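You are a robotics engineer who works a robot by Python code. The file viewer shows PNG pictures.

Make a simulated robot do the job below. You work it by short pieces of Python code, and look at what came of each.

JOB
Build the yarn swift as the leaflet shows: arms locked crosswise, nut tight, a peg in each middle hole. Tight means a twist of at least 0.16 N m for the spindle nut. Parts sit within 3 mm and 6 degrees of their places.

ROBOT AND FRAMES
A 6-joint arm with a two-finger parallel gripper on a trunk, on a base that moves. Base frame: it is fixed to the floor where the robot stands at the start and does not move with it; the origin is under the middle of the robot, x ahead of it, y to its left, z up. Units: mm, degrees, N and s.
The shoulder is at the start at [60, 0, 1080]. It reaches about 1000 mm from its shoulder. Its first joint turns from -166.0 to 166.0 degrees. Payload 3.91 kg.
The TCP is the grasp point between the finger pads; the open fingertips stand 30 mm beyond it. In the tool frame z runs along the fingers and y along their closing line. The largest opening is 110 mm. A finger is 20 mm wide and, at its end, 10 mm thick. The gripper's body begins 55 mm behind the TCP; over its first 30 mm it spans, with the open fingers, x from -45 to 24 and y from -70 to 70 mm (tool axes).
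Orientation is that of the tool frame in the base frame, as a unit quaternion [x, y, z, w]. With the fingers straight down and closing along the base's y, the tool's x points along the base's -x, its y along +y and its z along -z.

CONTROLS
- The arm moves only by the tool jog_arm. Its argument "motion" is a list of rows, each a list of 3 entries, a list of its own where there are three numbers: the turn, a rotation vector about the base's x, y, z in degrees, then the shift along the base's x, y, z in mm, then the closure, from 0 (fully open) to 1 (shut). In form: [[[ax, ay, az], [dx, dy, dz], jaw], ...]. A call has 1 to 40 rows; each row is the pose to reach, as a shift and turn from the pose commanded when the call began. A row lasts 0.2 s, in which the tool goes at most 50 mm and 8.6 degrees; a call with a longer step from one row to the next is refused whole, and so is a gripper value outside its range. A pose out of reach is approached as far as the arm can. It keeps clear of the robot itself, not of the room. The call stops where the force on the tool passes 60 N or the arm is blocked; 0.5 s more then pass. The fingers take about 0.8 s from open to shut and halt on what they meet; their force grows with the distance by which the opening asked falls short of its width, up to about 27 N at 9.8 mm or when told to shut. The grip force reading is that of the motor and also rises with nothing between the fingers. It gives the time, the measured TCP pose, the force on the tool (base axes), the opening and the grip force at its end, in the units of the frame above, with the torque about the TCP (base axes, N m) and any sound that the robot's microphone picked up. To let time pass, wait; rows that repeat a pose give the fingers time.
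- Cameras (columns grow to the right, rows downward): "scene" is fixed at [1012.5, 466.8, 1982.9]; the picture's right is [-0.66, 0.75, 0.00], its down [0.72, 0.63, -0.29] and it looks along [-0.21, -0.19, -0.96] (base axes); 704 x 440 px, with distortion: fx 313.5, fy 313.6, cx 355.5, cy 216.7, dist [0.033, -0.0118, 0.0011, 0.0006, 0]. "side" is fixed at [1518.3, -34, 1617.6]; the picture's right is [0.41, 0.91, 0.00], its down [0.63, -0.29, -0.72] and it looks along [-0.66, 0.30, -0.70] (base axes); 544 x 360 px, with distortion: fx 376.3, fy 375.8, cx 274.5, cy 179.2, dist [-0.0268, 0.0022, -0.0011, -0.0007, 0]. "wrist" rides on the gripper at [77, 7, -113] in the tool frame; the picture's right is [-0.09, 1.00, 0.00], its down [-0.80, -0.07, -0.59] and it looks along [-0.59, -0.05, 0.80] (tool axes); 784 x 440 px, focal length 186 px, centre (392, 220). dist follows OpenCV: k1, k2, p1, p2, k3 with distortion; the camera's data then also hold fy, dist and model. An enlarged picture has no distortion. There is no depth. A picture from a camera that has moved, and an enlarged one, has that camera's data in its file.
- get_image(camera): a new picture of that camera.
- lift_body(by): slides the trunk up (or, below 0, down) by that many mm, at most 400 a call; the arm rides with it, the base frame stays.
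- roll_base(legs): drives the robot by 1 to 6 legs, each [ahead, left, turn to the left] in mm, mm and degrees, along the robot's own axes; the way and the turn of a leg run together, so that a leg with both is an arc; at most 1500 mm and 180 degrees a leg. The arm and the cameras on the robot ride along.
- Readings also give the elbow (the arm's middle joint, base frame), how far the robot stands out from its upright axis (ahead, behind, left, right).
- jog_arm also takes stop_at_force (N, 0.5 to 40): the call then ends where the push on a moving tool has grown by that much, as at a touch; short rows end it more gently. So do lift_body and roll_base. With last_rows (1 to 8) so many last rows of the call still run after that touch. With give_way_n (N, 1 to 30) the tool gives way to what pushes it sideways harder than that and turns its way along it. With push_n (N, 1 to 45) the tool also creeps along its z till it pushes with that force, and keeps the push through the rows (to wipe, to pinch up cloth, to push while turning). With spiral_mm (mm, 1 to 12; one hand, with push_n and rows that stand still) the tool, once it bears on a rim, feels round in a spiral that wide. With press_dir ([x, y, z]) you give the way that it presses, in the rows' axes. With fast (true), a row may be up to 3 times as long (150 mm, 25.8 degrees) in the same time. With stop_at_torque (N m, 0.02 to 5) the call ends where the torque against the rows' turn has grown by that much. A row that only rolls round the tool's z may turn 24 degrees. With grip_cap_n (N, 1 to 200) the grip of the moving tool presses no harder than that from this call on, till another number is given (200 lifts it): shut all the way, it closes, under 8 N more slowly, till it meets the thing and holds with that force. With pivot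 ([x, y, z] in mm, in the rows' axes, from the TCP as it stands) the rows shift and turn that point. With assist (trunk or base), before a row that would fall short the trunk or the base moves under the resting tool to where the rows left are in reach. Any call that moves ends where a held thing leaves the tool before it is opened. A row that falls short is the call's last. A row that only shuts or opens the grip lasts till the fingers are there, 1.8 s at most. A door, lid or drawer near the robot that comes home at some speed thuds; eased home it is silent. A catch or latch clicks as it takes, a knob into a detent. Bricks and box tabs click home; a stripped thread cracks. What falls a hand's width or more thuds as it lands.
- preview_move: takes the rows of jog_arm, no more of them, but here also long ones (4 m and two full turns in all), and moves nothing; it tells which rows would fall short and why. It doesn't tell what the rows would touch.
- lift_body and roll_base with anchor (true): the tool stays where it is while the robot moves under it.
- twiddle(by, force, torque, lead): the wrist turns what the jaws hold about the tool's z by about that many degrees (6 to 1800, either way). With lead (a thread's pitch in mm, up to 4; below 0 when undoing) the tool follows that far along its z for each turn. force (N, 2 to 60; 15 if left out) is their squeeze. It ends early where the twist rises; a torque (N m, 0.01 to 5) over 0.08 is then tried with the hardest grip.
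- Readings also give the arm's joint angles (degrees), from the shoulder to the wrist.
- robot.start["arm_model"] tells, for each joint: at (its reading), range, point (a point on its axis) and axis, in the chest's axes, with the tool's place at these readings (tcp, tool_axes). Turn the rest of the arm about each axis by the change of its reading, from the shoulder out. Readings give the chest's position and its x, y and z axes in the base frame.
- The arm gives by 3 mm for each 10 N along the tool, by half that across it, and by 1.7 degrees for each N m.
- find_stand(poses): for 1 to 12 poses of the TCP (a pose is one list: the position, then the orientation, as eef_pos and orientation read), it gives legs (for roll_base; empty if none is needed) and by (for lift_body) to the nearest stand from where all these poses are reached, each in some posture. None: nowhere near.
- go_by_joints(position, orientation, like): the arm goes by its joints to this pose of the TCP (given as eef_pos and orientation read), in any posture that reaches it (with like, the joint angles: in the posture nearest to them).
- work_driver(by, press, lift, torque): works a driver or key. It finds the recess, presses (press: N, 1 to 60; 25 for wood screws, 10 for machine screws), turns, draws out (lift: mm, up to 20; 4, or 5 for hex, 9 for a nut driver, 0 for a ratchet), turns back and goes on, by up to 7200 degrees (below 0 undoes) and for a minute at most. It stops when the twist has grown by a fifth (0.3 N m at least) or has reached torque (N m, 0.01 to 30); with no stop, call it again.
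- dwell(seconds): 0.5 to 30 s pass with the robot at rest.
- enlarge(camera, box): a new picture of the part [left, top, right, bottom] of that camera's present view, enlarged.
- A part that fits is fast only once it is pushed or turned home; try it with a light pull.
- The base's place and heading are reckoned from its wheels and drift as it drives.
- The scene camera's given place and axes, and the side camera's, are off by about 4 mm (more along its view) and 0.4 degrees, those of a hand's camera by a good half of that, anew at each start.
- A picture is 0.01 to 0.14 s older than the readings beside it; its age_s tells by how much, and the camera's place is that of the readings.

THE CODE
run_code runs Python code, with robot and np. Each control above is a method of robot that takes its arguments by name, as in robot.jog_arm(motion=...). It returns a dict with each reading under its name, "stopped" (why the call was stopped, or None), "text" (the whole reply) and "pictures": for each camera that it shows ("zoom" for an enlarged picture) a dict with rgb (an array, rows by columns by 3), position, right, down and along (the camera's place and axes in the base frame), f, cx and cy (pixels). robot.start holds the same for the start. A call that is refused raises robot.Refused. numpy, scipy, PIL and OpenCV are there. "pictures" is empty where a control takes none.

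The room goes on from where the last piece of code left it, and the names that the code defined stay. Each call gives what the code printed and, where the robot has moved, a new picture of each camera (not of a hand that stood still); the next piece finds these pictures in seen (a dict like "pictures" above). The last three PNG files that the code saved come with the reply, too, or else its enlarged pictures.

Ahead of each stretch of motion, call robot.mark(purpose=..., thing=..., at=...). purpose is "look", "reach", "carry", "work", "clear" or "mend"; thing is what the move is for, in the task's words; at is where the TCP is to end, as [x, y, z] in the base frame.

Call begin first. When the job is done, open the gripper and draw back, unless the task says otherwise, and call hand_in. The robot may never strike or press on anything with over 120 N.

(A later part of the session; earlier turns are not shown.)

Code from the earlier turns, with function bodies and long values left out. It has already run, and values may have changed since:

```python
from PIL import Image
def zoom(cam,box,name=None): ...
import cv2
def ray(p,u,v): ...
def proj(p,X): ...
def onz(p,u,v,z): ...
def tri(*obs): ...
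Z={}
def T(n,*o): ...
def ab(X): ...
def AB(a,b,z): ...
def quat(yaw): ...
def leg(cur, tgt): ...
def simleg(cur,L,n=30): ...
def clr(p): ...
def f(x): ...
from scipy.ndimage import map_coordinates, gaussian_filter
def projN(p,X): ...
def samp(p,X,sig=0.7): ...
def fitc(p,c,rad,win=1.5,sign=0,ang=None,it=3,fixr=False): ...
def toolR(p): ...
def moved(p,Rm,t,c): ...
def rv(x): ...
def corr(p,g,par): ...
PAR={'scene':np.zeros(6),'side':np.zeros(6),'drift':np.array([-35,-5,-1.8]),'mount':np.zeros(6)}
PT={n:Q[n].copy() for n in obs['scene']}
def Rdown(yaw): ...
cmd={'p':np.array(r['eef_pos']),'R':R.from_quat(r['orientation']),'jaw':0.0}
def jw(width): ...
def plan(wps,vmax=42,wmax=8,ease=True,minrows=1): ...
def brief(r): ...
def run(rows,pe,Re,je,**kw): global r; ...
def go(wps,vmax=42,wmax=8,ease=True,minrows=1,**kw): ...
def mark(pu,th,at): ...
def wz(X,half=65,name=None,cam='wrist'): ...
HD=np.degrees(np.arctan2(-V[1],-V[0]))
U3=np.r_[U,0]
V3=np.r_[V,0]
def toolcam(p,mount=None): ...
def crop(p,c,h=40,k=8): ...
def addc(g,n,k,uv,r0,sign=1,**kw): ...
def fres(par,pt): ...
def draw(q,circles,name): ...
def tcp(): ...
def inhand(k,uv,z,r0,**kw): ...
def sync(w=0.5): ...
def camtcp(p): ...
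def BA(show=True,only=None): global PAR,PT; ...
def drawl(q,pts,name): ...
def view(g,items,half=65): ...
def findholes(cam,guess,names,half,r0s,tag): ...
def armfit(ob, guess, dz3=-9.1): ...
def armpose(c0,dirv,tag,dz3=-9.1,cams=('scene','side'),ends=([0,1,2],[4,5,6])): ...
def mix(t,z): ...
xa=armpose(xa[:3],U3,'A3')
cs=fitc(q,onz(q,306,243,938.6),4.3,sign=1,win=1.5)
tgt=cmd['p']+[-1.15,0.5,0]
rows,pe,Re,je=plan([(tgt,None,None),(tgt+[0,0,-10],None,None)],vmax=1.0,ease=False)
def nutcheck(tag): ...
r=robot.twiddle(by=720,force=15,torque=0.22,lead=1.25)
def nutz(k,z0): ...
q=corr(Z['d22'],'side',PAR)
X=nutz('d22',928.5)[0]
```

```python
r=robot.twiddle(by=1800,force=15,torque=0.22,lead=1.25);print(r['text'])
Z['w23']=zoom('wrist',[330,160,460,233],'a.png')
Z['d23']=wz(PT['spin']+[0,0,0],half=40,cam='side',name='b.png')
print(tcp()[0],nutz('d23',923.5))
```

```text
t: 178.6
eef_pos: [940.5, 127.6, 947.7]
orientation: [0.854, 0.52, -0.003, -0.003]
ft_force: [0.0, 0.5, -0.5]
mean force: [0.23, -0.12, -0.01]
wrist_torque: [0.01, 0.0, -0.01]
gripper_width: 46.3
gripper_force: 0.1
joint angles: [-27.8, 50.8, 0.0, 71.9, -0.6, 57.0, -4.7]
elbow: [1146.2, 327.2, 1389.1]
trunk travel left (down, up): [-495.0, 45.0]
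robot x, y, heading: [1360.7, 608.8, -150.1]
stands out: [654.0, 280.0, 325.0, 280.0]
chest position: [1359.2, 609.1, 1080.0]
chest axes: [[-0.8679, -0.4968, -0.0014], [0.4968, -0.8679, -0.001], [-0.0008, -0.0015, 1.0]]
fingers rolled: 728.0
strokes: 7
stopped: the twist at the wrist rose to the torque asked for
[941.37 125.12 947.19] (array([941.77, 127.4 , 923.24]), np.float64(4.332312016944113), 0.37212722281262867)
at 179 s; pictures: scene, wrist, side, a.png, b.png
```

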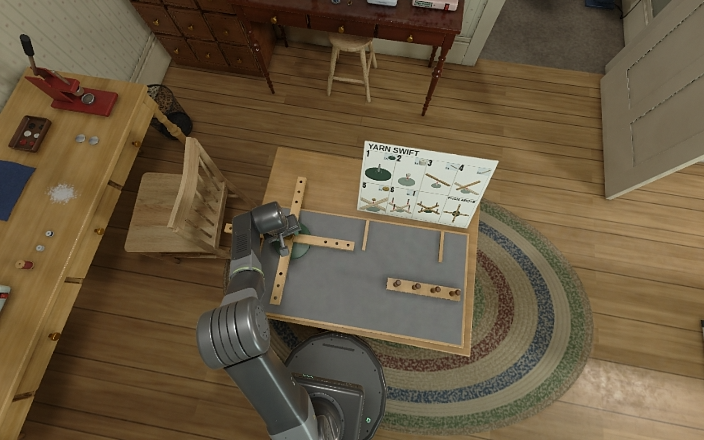

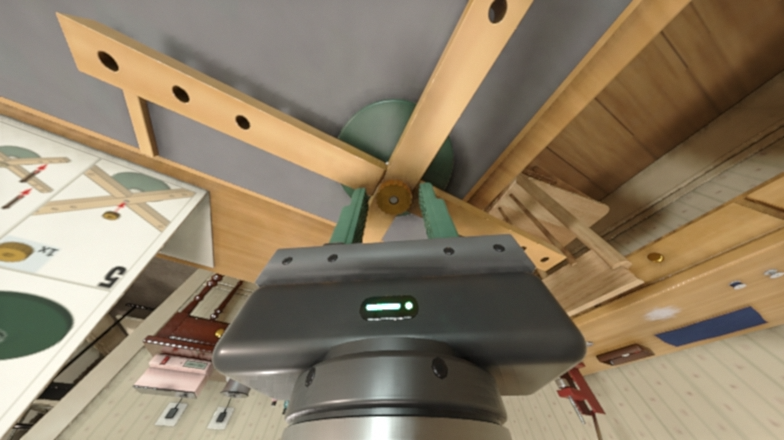

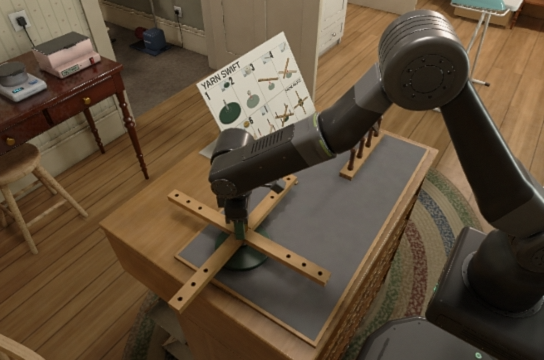

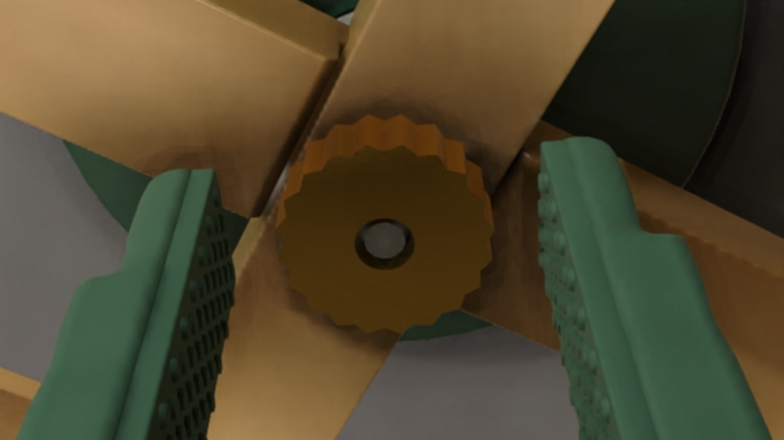

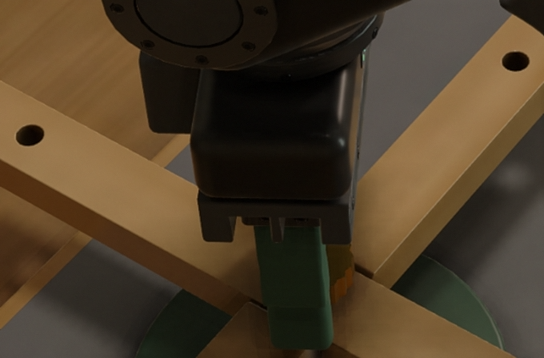

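```python
t=camtcp(Z['w23']);q=corr(Z['w23'],'x',PAR)
for z in (924,925,926,927): print(z,fitc(q,onz(q,384,243,z),4.3,sign=1,win=0.8))
for z in (923,924,925): print('tip',z,fitc(q,onz(q,384,239,z),3,sign=-1,win=0.6))
xw=armpose(xa[:3],U3,'Aw3',cams=('wrist',))
def big(k,c,h,name,f=6,marks=None,g=None):
    im=Z[k]['rgb'][c[1]-h:c[1]+h,c[0]-h:c[0]+h];im=cv2.resize(im,None,fx=f,fy=f,interpolation=cv2.INTER_CUBIC)
    im=np.clip((im/255.)**0.7*255,0,255).astype(np.uint8)
    if marks:
        q=corr(Z[k],g,PAR);th=np.radians(np.arange(0,360,10))
        for (cc,rad),col in zip(marks,[(255,0,0),(0,255,0),(0,128,255),(255,255,0)]):
            for uv in projN(q,np.array(cc)+rad*np.stack([np.cos(th),np.sin(th),0*th],-1)): cv2.circle(im,(int((uv[0]-c[0]+h+.5)*f),int((uv[1]-c[1]+h+.5)*f)),1,col,-1)
    Image.fromarray(im).save(name)
S0=PT['spin']
big('d17',(310,258),40,'a.png',f=10,marks=[(S0,3),(np.r_[S0[:2],911.5],4),(np.r_[S0[:2],908.7],5.5)],g='side')
big('dA',(300,240),40,'b.png',f=10,marks=[(S0,3),(np.r_[S0[:2],911.5],4),(np.r_[S0[:2],910.],5)],g='side')
Z['lf']=zoom('scene',[362,188,402,213],'c.png')
```

```text
924 (array([940.86, 123.99, 924.  ]), np.float64(4.364937078261888), 0.023645050524562894)
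925 (array([941.18, 124.49, 925.  ]), np.float64(4.334062675985199), 0.023223494871214)
926 (array([941.5 , 124.99, 926.  ]), np.float64(4.302772982450469), 0.023339691395576345)
927 (array([941.82, 125.48, 927.  ]), np.float64(4.272537114809355), 0.023339691822008568)
tip 923 (array([940.91, 124.04, 923.  ]), np.float64(3.026281687213991), 0.02333370343986063)
tip 924 (array([941.22, 124.54, 924.  ]), np.float64(3.0049108205049513), 0.023157123778866584)
tip 925 (array([941.54, 125.03, 925.  ]), np.float64(2.9837852559168314), 0.023204007722589903)
wrist 0 [1048.98  -54.63  908.66] 5.17 0.065 True
wrist 1 [1028.23  -20.73  908.66] 5.5 0.165 False
wrist 2 [1007.03   12.88  908.66] 6.54 0.556 False
wrist 4 [877.53 241.73 908.66] 4.94 0.521 False
wrist 5 [854.77 270.19 908.66] 5.2 0.063 True
wrist 6 [834.3  304.36 908.66] 5.1 0.173 False
fit [941.04 125.09 907.78 120.96  -0.18] 2.617117768738087e-06
at 179 s; pictures: a.png, b.png, c.png
```

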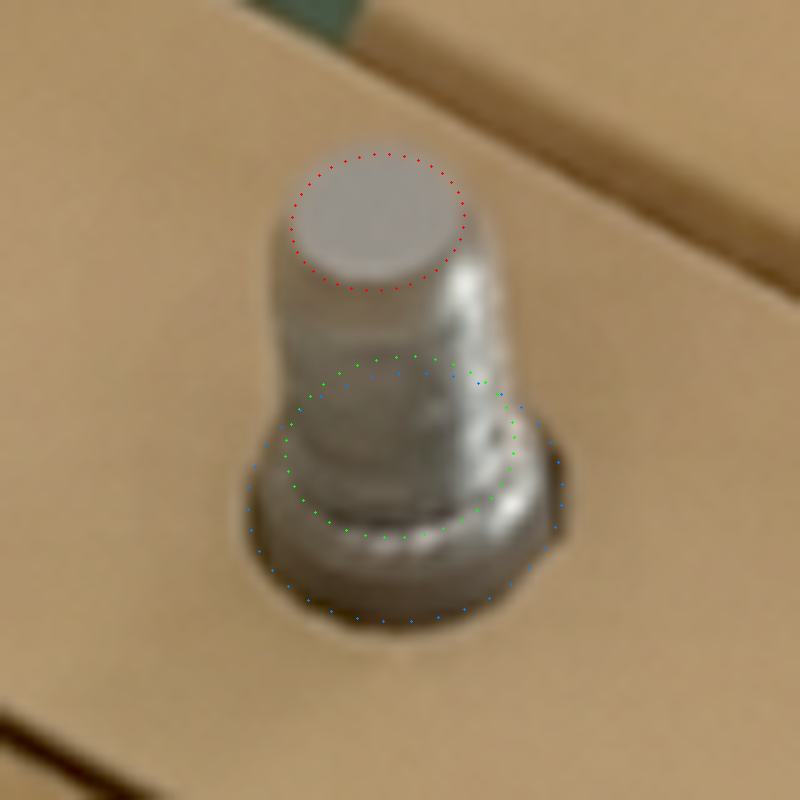

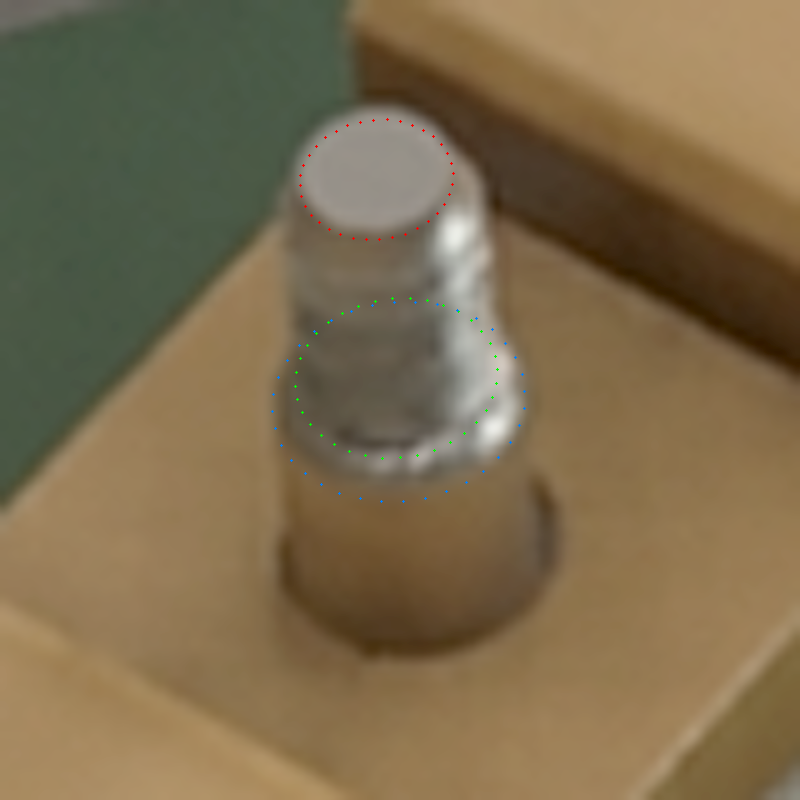

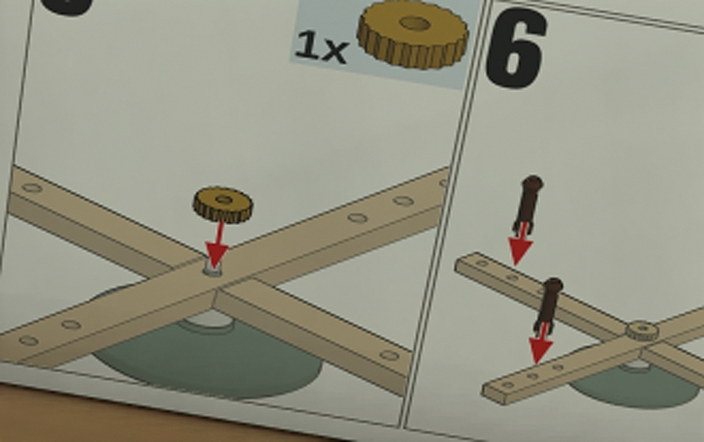

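```python
print([PT['peg%d'%i] for i in range(4)])
def silhouette(q,top,zs,rr=np.arange(3,13,0.05)):
    o=q['position'];out=[]
    for dz in zs:
        c=top-[0,0,dz];d=c-o;n=np.cross(d,[0,0,1]);n/=np.linalg.norm(n);row=[]
        for s in(-1,1):
            I=samp(q,c+s*rr[:,None]*n);g=gaussian_filter(np.linalg.norm(np.gradient(I,axis=0),axis=1),2);row.append(rr[g.argmax()])
        out.append([dz,sum(row),(row[1]-row[0])/2])
    return np.array(out)
q=corr(Z['dp'],'side',PAR)
print(silhouette(q,PT['peg0'],np.arange(2,84,4)).T)
top=PT['peg0']
q=corr(Z['p0w'],'w12',PAR);c=fitc(q,onz(q,218,307,top[2]),5.5,sign=0);print(c,top)
top=c[0]
draw(q,[(top,5.5),(top-[0,0,9],9.5),(top-[0,0,18],7),(top-[0,0,74],9),(top-[0,0,80],9)],'a.png')
q=corr(Z['dp'],'side',PAR);top=PT['peg0']
draw(q,[(top,5.5),(top-[0,0,9],9.5),(top-[0,0,74],9),(top-[0,0,80],9)],'b.png')
Z['lf']=zoom('scene',[396,187,420,202],'c.png')
```

```text
[array([827.91, 516.59, 937.11]), array([795.22, 572.21, 937.08]), array([762.19, 628.22, 936.98]), array([729.51, 684.58, 936.97])]
[[ 2.    6.   10.   14.   18.   22.   26.   30.   34.   38.   42.   46.   50.   54.   58.   62.   66.   70.   74.   78.   82.  ]
 [19.9  21.35 21.85 20.5  13.95 17.4  17.45 18.1  13.1  13.2  13.2  13.3  13.7  13.65 13.35 13.5  15.8  17.85 17.85 17.85 16.6 ]
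 [ 3.    2.27  2.02  2.5   0.32  2.55  2.57  2.85  0.35  0.35  0.35  0.3   0.15  0.12  0.27  0.2   0.15  0.27  0.22  0.22  0.  ]]
(array([829.09, 517.04, 937.11]), np.float64(5.927711230652802), 0.0277470810046041) [827.91 516.59 937.11]
at 179 s; pictures: a.png, b.png, c.png
```

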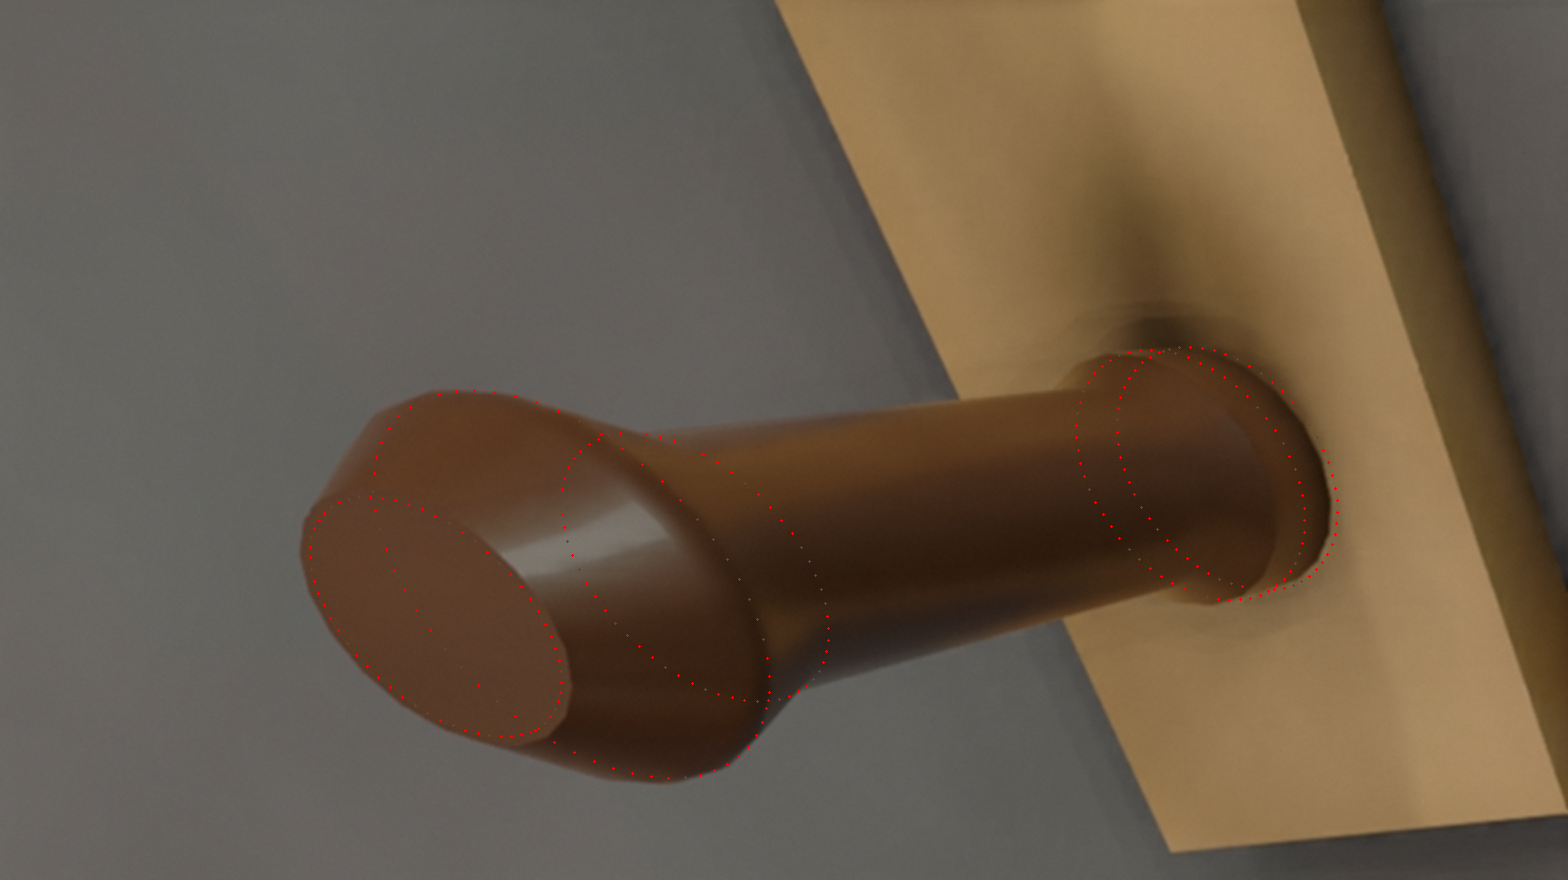

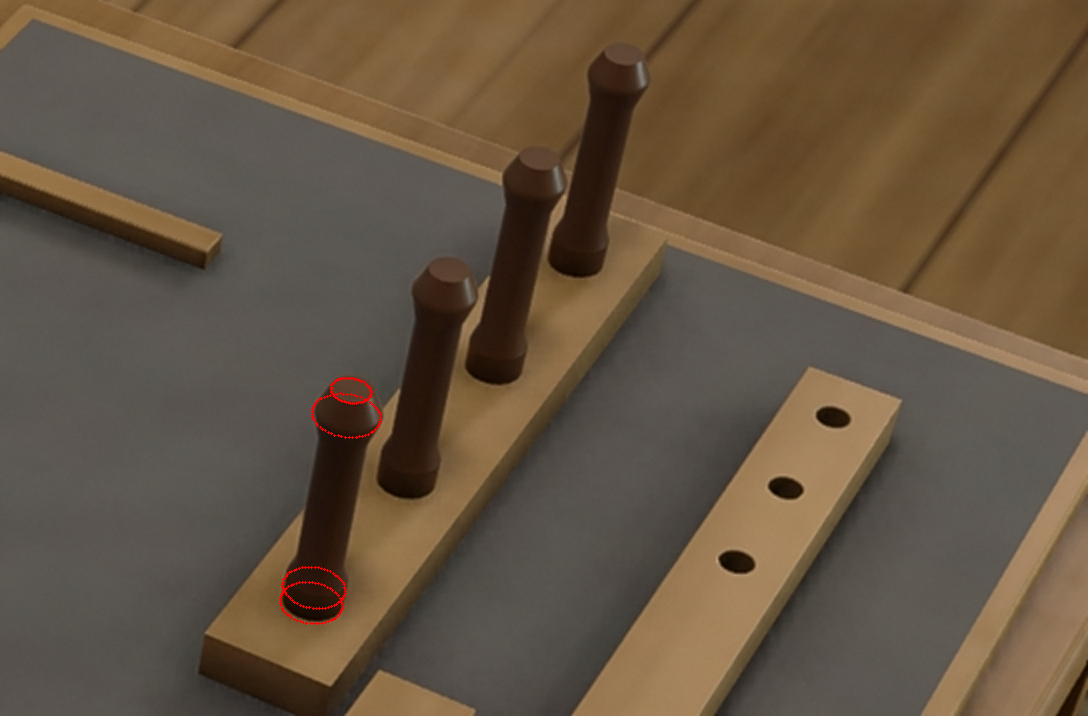

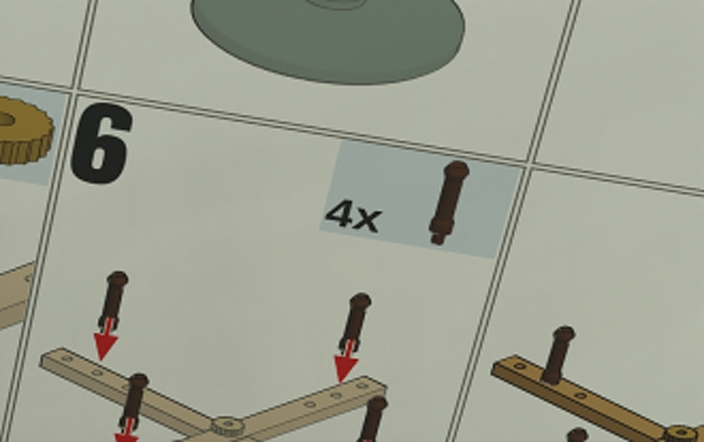

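```python
t,Rt=tcp();cmd['p']=(t+np.array(r['eef_pos']))/2;cmd['R']=Rt;cmd['jaw']=jw(46.3)
p0=cmd['p'].copy();E=PT['peg0']
mark("clear","spindle nut",p0+[0,0,30])
mark("reach","first peg",[E[0],E[1],893.5])
go([(p0+[0,0,28],None,None),(mix(0.12,992),Rdown(HD+26),None),(mix(0.92,995),Rdown(HD),jw(40)),(mix(1,978),None,None)])
def pegtop(i,tag):
    top=PT['peg%d'%i];Z[tag]=zoom('wrist',[330,150,460,223],'a.png')
    t=(camtcp(Z[tag])+np.array(r['eef_pos']))/2
    q=toolcam(Z[tag]);q['rgb']=Z[tag]['rgb'];Rt=toolR(Z[tag]);g=Rt.T@(top-t)
    c,rad,e=fitc(q,g,6,sign=0,win=2.5,it=5);print('guess',g,'top',c,round(rad,2),round(e,3))
    draw(q,[(c,6),(c+[0,0,8],9.8),(c+[0,0,78],9)],'a.png')
    return c,Rt
c,Rt=pegtop(0,'p0a')
xa=armpose(xa[:3],U3,'A4');xb=armpose(xa[:3],V3,'B4',dz3=0)
Z['d24']=wz(PT['spin']+[0,0,-5],half=40,cam='side',name='b.png');print(nutz('d24',925.5))
```

```text
{'stopped': None, 't': 182.4, 'eef_pos': [829.7, 516.2, 979.0], 'orientation': [0.964, 0.265, -0.002, -0.001], 'ft_force': [-0.1, -0.8, 0.4], 'wrist_torque': [0.0, -0.03, -0.01], 'gripper_width': 40.5, 'gripper_force': 0.0, 'joint angles': [14.3, 38.2, 0.0, 90.5, -0.2, 51.1, -15.1], "joints allow a turn about the tool's z of": [180.0, -150.0]}
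  cmd [827.91 516.59 978.  ] meas-cmd [ 1.79 -0.39  1.  ] rot [0.05 0.25 0.28]
guess [-0.33 -1.22 42.76] top [-0.32 -1.59 42.76] 5.92 0.025
scene 0 [1049.38  -53.62  908.66] 5.26 0.07 True
scene 1 [1028.84  -19.4   908.66] 5.26 0.057 True
scene 2 [1008.27   14.87  908.66] 5.24 0.046 True
scene 4 [874.7  237.45 908.66] 5.29 0.037 True
scene 5 [854.07 271.76 908.66] 5.31 0.066 True
scene 6 [833.5  305.98 908.66] 5.29 0.049 True
side 0 [1049.38  -53.69  908.66] 5.29 0.085 True
side 1 [1028.71  -19.41  908.66] 5.2 0.063 True
side 2 [1008.18   14.83  908.66] 5.22 0.049 True
side 4 [874.42 237.68 908.66] 5.14 0.07 True
side 5 [853.77 271.92 908.66] 5.16 0.07 True
side 6 [833.32 306.16 908.66] 5.15 0.074 True
fit [941.39 126.22 908.69 120.97   0.01] 0.3407768312013676
scene 0 [761.61  18.51 908.69] 5.2 0.07 True
scene 1 [795.98  38.97 908.69] 5.27 0.086 True
scene 2 [830.3   59.49 908.69] 5.27 0.077 True
scene 4 [1053.14  192.52  908.69] 5.25 0.052 True
scene 5 [1087.52  213.07  908.69] 5.23 0.061 True
scene 6 [1121.81  233.59  908.69] 5.27 0.038 True
side 0 [761.09  18.35 908.69] 5.14 0.065 True
side 1 [795.49  38.88 908.69] 5.14 0.067 True
side 2 [829.82  59.36 908.69] 5.14 0.063 True
side 4 [1053.08  192.6   908.69] 5.19 0.042 True
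side 5 [1087.43  213.09  908.69] 5.16 0.066 True
side 6 [1121.75  233.56  908.69] 5.2 0.041 True
fit [941.61 125.98 908.76  30.84   0.02] 0.32479752919267757
(array([941.34, 126.06, 924.99]), np.float64(2.954233876783407), 0.04822916734173255)
at 182 s; pictures: scene, wrist, side, a.png, b.png
```

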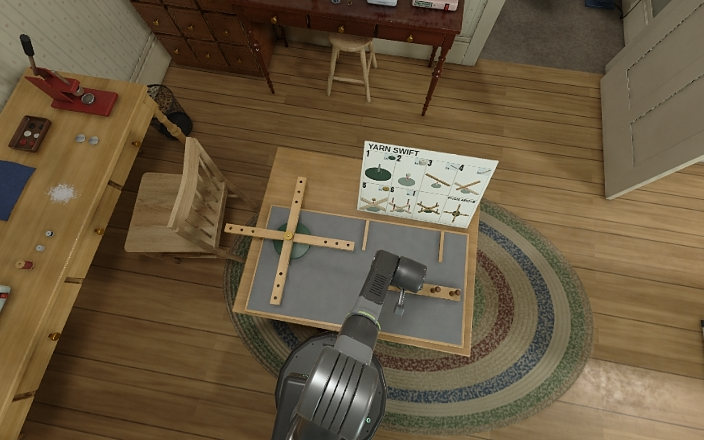

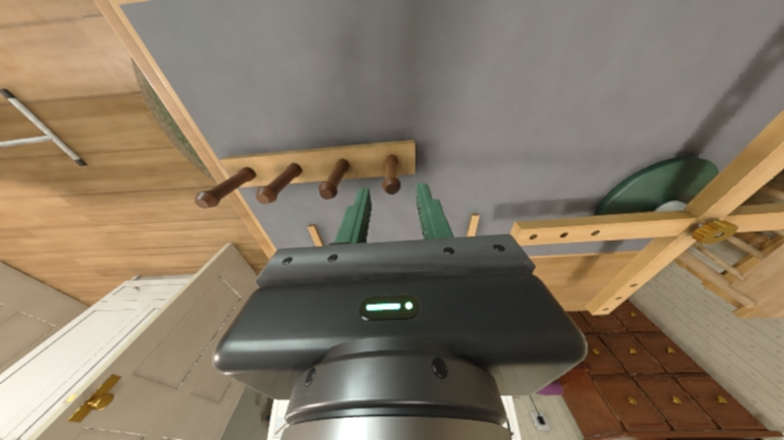

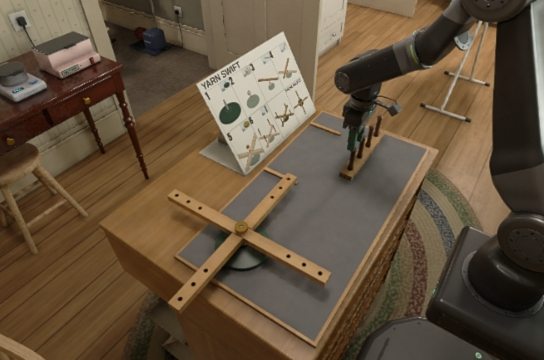

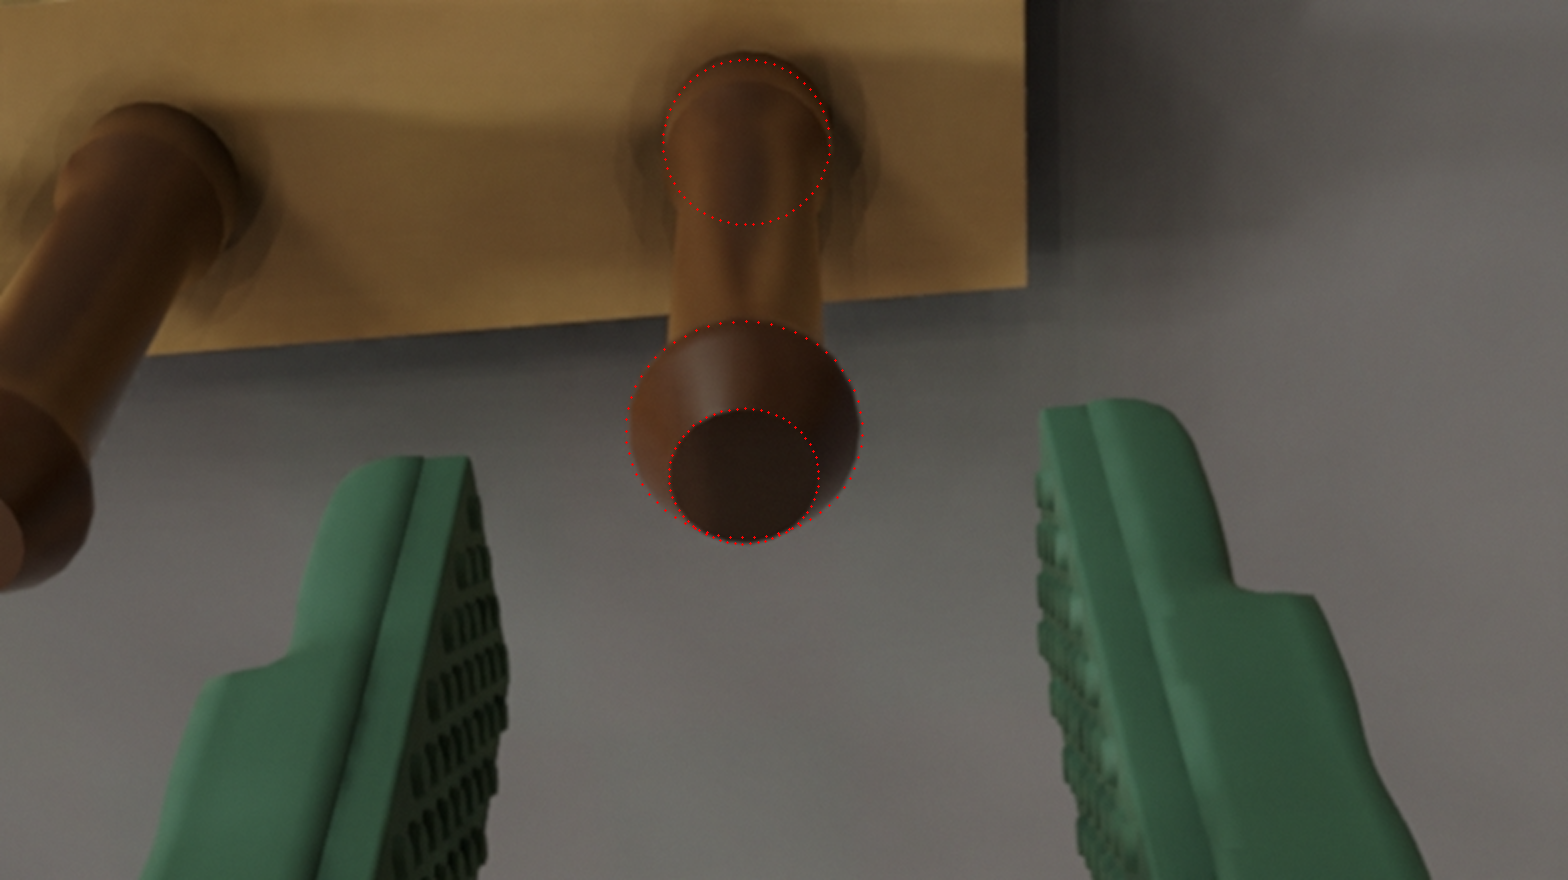

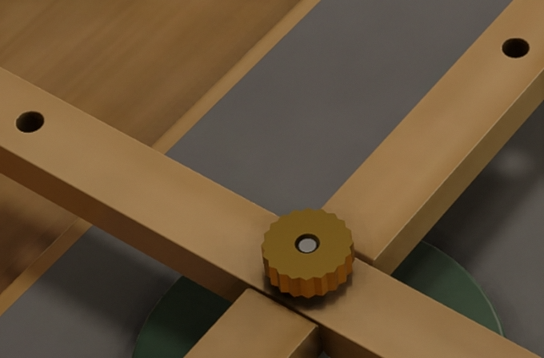

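```python
def grippeg(c,Rt,tag):
    d=Rt@np.array([c[0]+0.3,c[1],0]);d[2]=0
    dz=-(c[2]+43.5)
    rows,pe,Re,je=plan([(cmd['p']+d+[0,0,-14],None,None),(cmd['p']+d+[0,0,dz],None,jw(32))],vmax=26)
    rows+=[[rows[-1][0],rows[-1][1],1.0]]
    run(rows,pe,Re,1.0)
    Z[tag]=zoom('wrist',[330,165,460,238],'a.png')
grippeg(c,Rt,'p0b')
Z['p0d']=wz(PT['peg0']-[0,0,45],half=40,cam='side',name='b.png')
```

```text
{'stopped': None, 't': 184.7, 'eef_pos': [828.0, 517.3, 892.7], 'orientation': [0.964, 0.265, 0.001, 0.0], 'ft_force': [-0.1, 1.0, 0.2], 'wrist_torque': [0.01, 0.06, 0.02], 'gripper_width': 17.5, 'gripper_force': 26.6, 'joint angles': [14.4, 47.8, 0.0, 92.0, -0.2, 40.3, -15.1], "joints allow a turn about the tool's z of": [180.0, -150.0]}
  cmd [827.08 517.96 891.74] meas-cmd [ 0.92 -0.66  0.96] rot [ 0.03 -0.11  0.28]
at 185 s; pictures: scene, wrist, side, a.png, b.png
```

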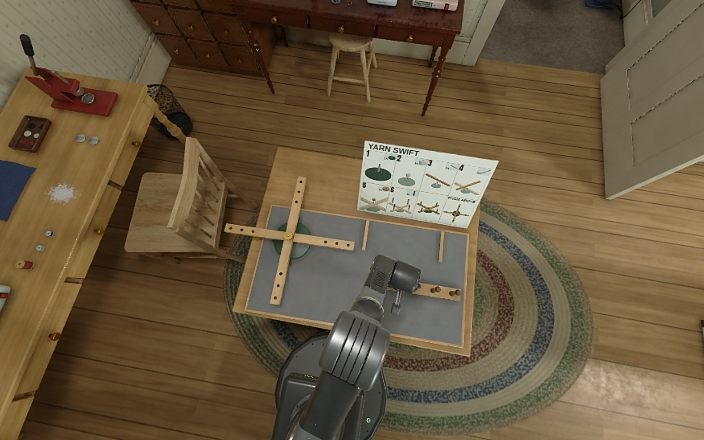

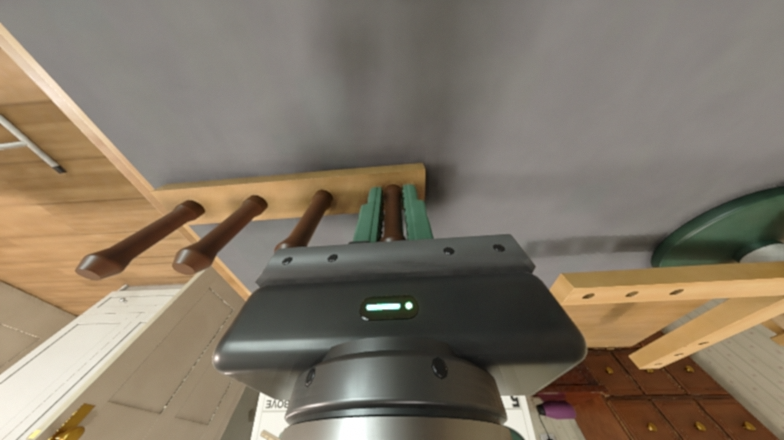

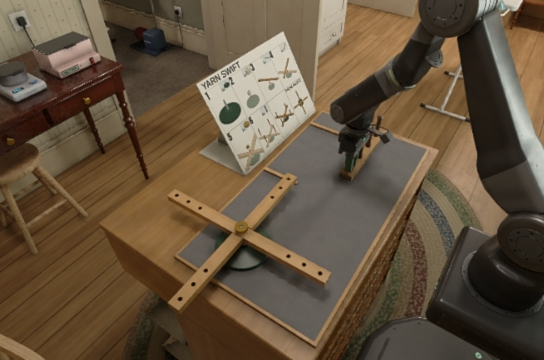

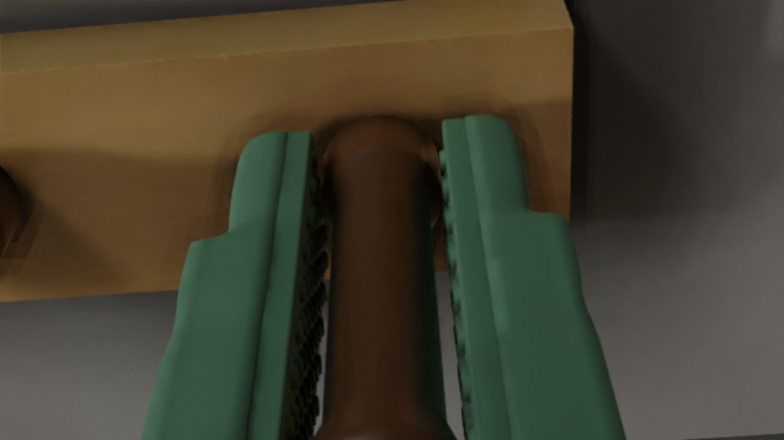

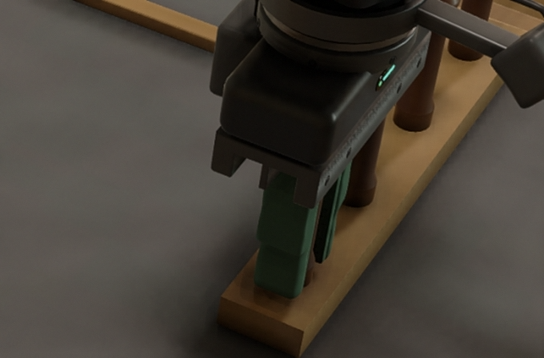

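```python
def dirv(x): return np.array([np.cos(np.radians(x[3])),np.sin(np.radians(x[3])),0])
def carrypeg(H,name):
    global p0,E
    p0=cmd['p'].copy();E=H
    mark("carry",name,[H[0],H[1],942.5])
    rows,pe,Re,je=plan([(p0+[0,0,38],None,None),(mix(0.12,992),None,None),(mix(0.94,995),None,None),(mix(1,980),None,None),(mix(1,967),None,None)],vmax=38)
    rows.insert(0,[[0,0,0],[0,0,6.],1.0])
    pv=robot.preview_move(motion=rows)['text'];print(pv)
    if pv.startswith('every'): run(rows,pe,Re,je)
H=xb[:3]-170*dirv(xb)
carrypeg(H,"first peg")
Z['p0c']=zoom('wrist',[330,140,460,213],'a.png')
Z['p0e']=wz(H+[0,0,12],half=36,cam='side',name='b.png')
print(tcp()[0],H)
```

```text
every row is in reach
{'stopped': None, 't': 189.4, 'eef_pos': [796.9, 37.9, 966.2], 'orientation': [0.964, 0.265, 0.001, -0.001], 'ft_force': [-0.1, -0.7, -0.3], 'wrist_torque': [-0.02, 0.01, -0.01], 'gripper_width': 17.5, 'gripper_force': 27.4, 'joint angles': [-21.9, 70.7, 0.0, 26.5, 0.0, 82.8, 21.0], "joints allow a turn about the tool's z of": [150.0, -190.0]}
  cmd [795.64  38.84 967.  ] meas-cmd [ 1.26 -0.94 -0.8 ] rot [ 0.14 -0.08  0.28]
[796.9   38.9  967.16] [795.64  38.84 908.76]
at 189 s; pictures: scene, wrist, side, a.png, b.png
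```

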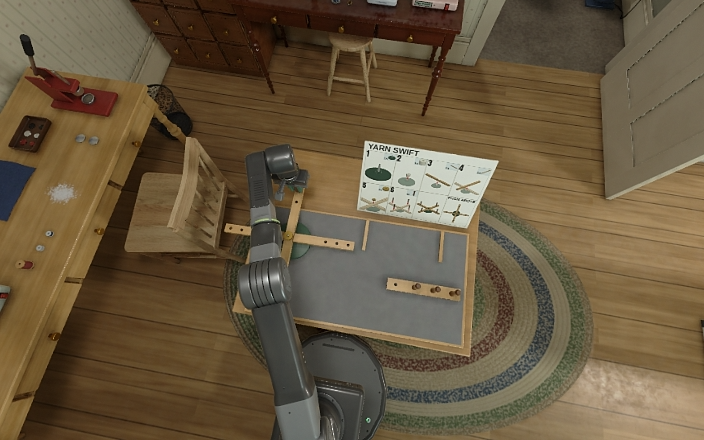

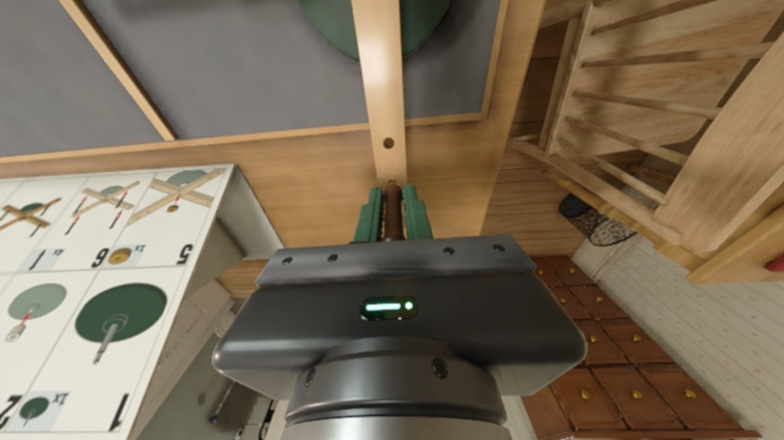

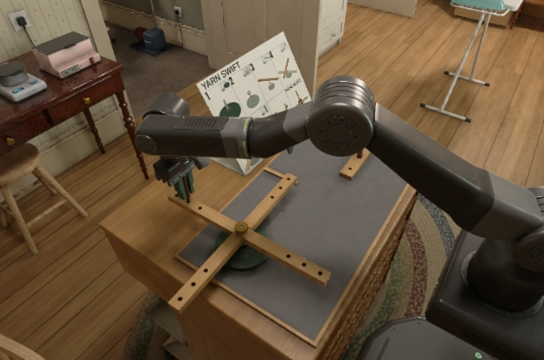

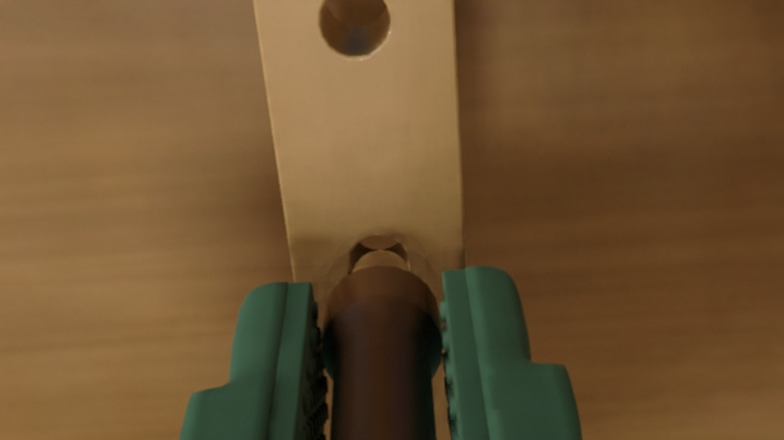

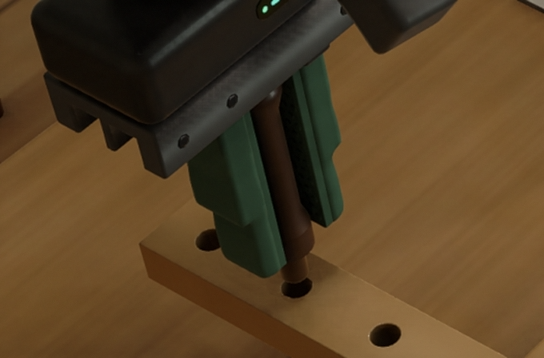

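```python
def crop_draw(q,c3,circles,name,h=70,f=6):
    c=projN(q,c3).astype(int);x0=max(c[0]-h,0);y0=max(c[1]-h,0)
    im=q['rgb'][y0:y0+2*h,x0:x0+2*h];im=cv2.resize(im,None,fx=f,fy=f,interpolation=cv2.INTER_CUBIC)
    im=np.clip((im/255.)**0.65*255,0,255).astype(np.uint8);th=np.radians(np.arange(0,360,8))
    for (cc,rad),col in zip(circles,[(255,0,0),(0,255,0),(0,128,255),(255,255,0),(255,0,255)]):
        for uv in projN(q,np.array(cc)+rad*np.stack([np.cos(th),np.sin(th),0*th],-1)): cv2.circle(im,(int((uv[0]-x0+.5)*f),int((uv[1]-y0+.5)*f)),1,col,-1)
    Image.fromarray(im).save(name)
Z['p0c']=zoom('wrist',[330,128,460,201])
q=toolcam(Z['p0c']);q['rgb']=Z['p0c']['rgb']
zh=58.0
n=fitc(q,[40,0,zh],5.25,sign=1,win=3,it=4);print('near hole',n)
hh=fitc(q,n[0]-[40,0,0],5.25,sign=1,win=1.2,ang=np.r_[-70:71:4],fixr=True);print('hole',hh)
col=fitc(q,[0,0,34.5],9,sign=1,win=1.5,ang=np.r_[-65:66:4],fixr=True);print('collar',col)
pin=fitc(q,[0,0,47],5,sign=0,win=1.0,ang=np.r_[-65:66:4],fixr=True);print('pin',pin)
crop_draw(q,np.array([0,0,45.]),[(hh[0],5.25),(col[0],9),(pin[0],5)],'a.png')
qs=corr(Z['p0e'],'side',PAR)
nh=fitc(qs,H+40*dirv(xb),5.25,sign=1,win=2);hs=fitc(qs,H,5.25,sign=1,win=1.5);print(nh,hs,H)
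t=camtcp(Z['p0c'])
print(silhouette(qs,np.r_[H[:2],t[2]],np.arange(20,54,2),rr=np.arange(3,8,0.05)).T)
crop_draw(qs,H+[0,0,12],[(H,5.25),(np.r_[H[:2],t[2]-34.5],9),(np.r_[H[:2],t[2]-47],5)],'b.png',h=50,f=8)
```

```text
near hole (array([38.41, -0.84, 58.  ]), np.float64(5.255151103703092), 0.03949195703301012)
hole (array([-1.47, -0.7 , 58.  ]), 5.25, 0.06430496306878153)
collar (array([ 0.29,  0.01, 34.5 ]), 9, 0.02710770849203037)
pin (array([ 1.  ,  0.08, 47.  ]), 5, 0.0560042744735707)
(array([829.99,  59.51, 908.76]), np.float64(5.194658040561037), 0.05269763886816259) (array([795.66,  39.03, 908.76]), np.float64(5.1398737085651724), 0.08442351510328905) [795.64  38.84 908.76]
[[20.   22.   24.   26.   28.   30.   32.   34.   36.   38.   40.   42.   44.   46.   48.   50.   52.  ]
 [11.25 12.5  12.05 11.05 11.55  7.7  11.45  8.25  7.6   7.4  11.15 11.4  10.5   8.35  8.25  8.45  8.25]
 [ 2.17  1.7   1.17  1.92  2.17  0.3   2.22  0.62  0.3   0.2   2.07  2.25  1.8   0.72  0.67  0.42  0.52]]
at 189 s; pictures: a.png, b.png
```

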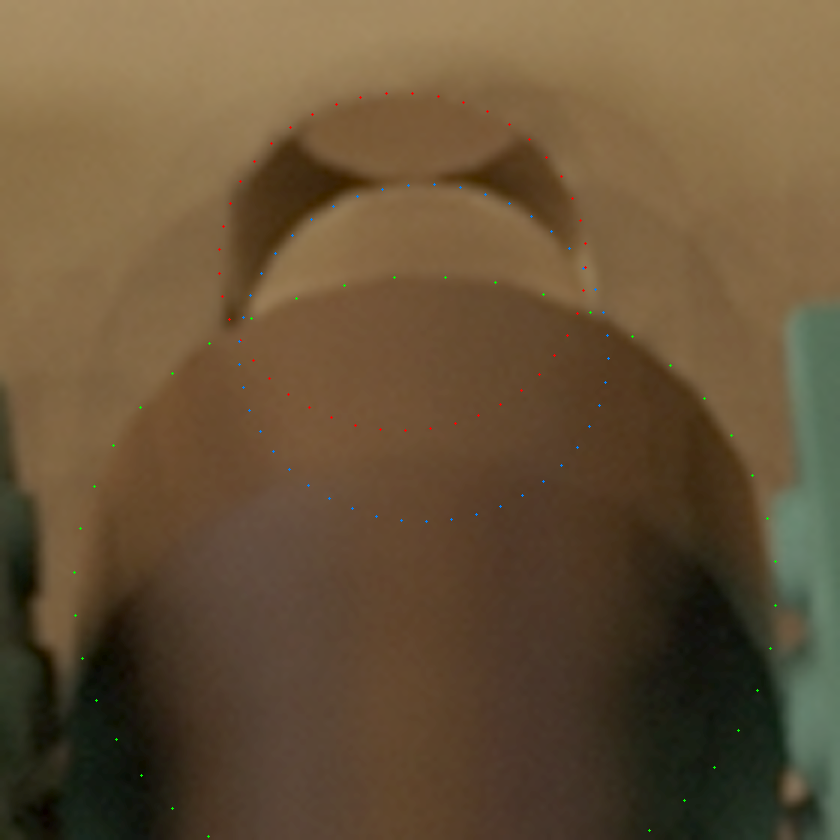

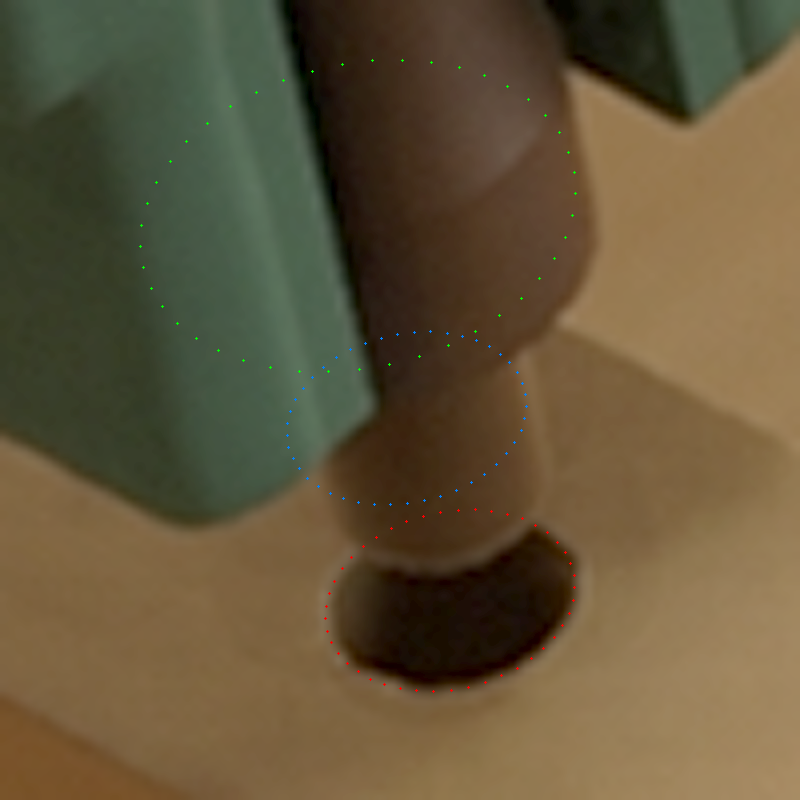

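```python
go([(cmd['p']-1.8*V3+0.8*U3+[0,0,-6],None,None)],vmax=4,ease=False)
def align(tag,zh,H,zc=34.5,axis=np.array([1.,0,0]),sides=(1,),show=True,g0=(0,0)):
    Z[tag]=zoom('wrist',[330,128,460,201]);q=toolcam(Z[tag]);q['rgb']=Z[tag]['rgb']
    col=fitc(q,[0,0,zc],9,sign=1,win=1.5,ang=np.r_[-65:66:4],fixr=True)
    ns=[]
    for s in sides:
        n=fitc(q,np.array([g0[0],g0[1],zh])+s*40*axis,5.25,sign=1,win=3,it=4);ns.append(n[0]-s*40*axis);print(' neighbour',n)
    hc=np.mean(ns,0);off=hc-col[0];print(' collar',col,'hole',hc,'hole-peg (tool x,y)',off[:2])
    if show:
        crop_draw(q,np.array([0,0,42.]),[(hc,5.25),(col[0],9),(np.r_[col[0][:2],zc+14.2],4.9)],'a.png')
        Z[tag+'s']=wz(H+[0,0,12],half=36,cam='side');qs=corr(Z[tag+'s'],'side',PAR)
        w_=-(toolR(Z[tag])@np.r_[off[:2],0]);w_[2]=0
        crop_draw(qs,H+[0,0,10],[(H,5.25),(H+w_+[0,0,zh-zc],9),(H+w_+[0,0,zh-zc-14.2],4.9)],'b.png',h=50,f=8)
    return off
ax=toolR(Z['p0c']).T@dirv(xb);ax[2]=0
off=align('p0f',52,H,axis=ax)
```

```text
{'stopped': None, 't': 190.1, 'eef_pos': [794.7, 39.3, 960.6], 'orientation': [0.964, 0.265, 0.002, -0.001], 'ft_force': [-1.1, -0.4, -0.2], 'wrist_torque': [0.01, 0.0, 0.02], 'gripper_width': 17.5, 'gripper_force': 27.0, 'joint angles': [-21.7, 71.5, 0.0, 26.0, 0.0, 82.7, 20.8], "joints allow a turn about the tool's z of": [150.0, -190.0]}
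  cmd [793.69  38.62 961.  ] meas-cmd [ 1.01  0.68 -0.4 ] rot [ 0.17 -0.19  0.28]
 neighbour (array([40.85,  0.52, 52.  ]), np.float64(5.273058672370074), 0.03661546148377193)
 collar (array([ 0.3 ,  0.14, 34.5 ]), 9, 0.11769835960955) hole [ 0.84  0.6  52.  ] hole-peg (tool x,y) [0.55 0.46]
at 190 s; pictures: scene, wrist, side, a.png, b.png
```

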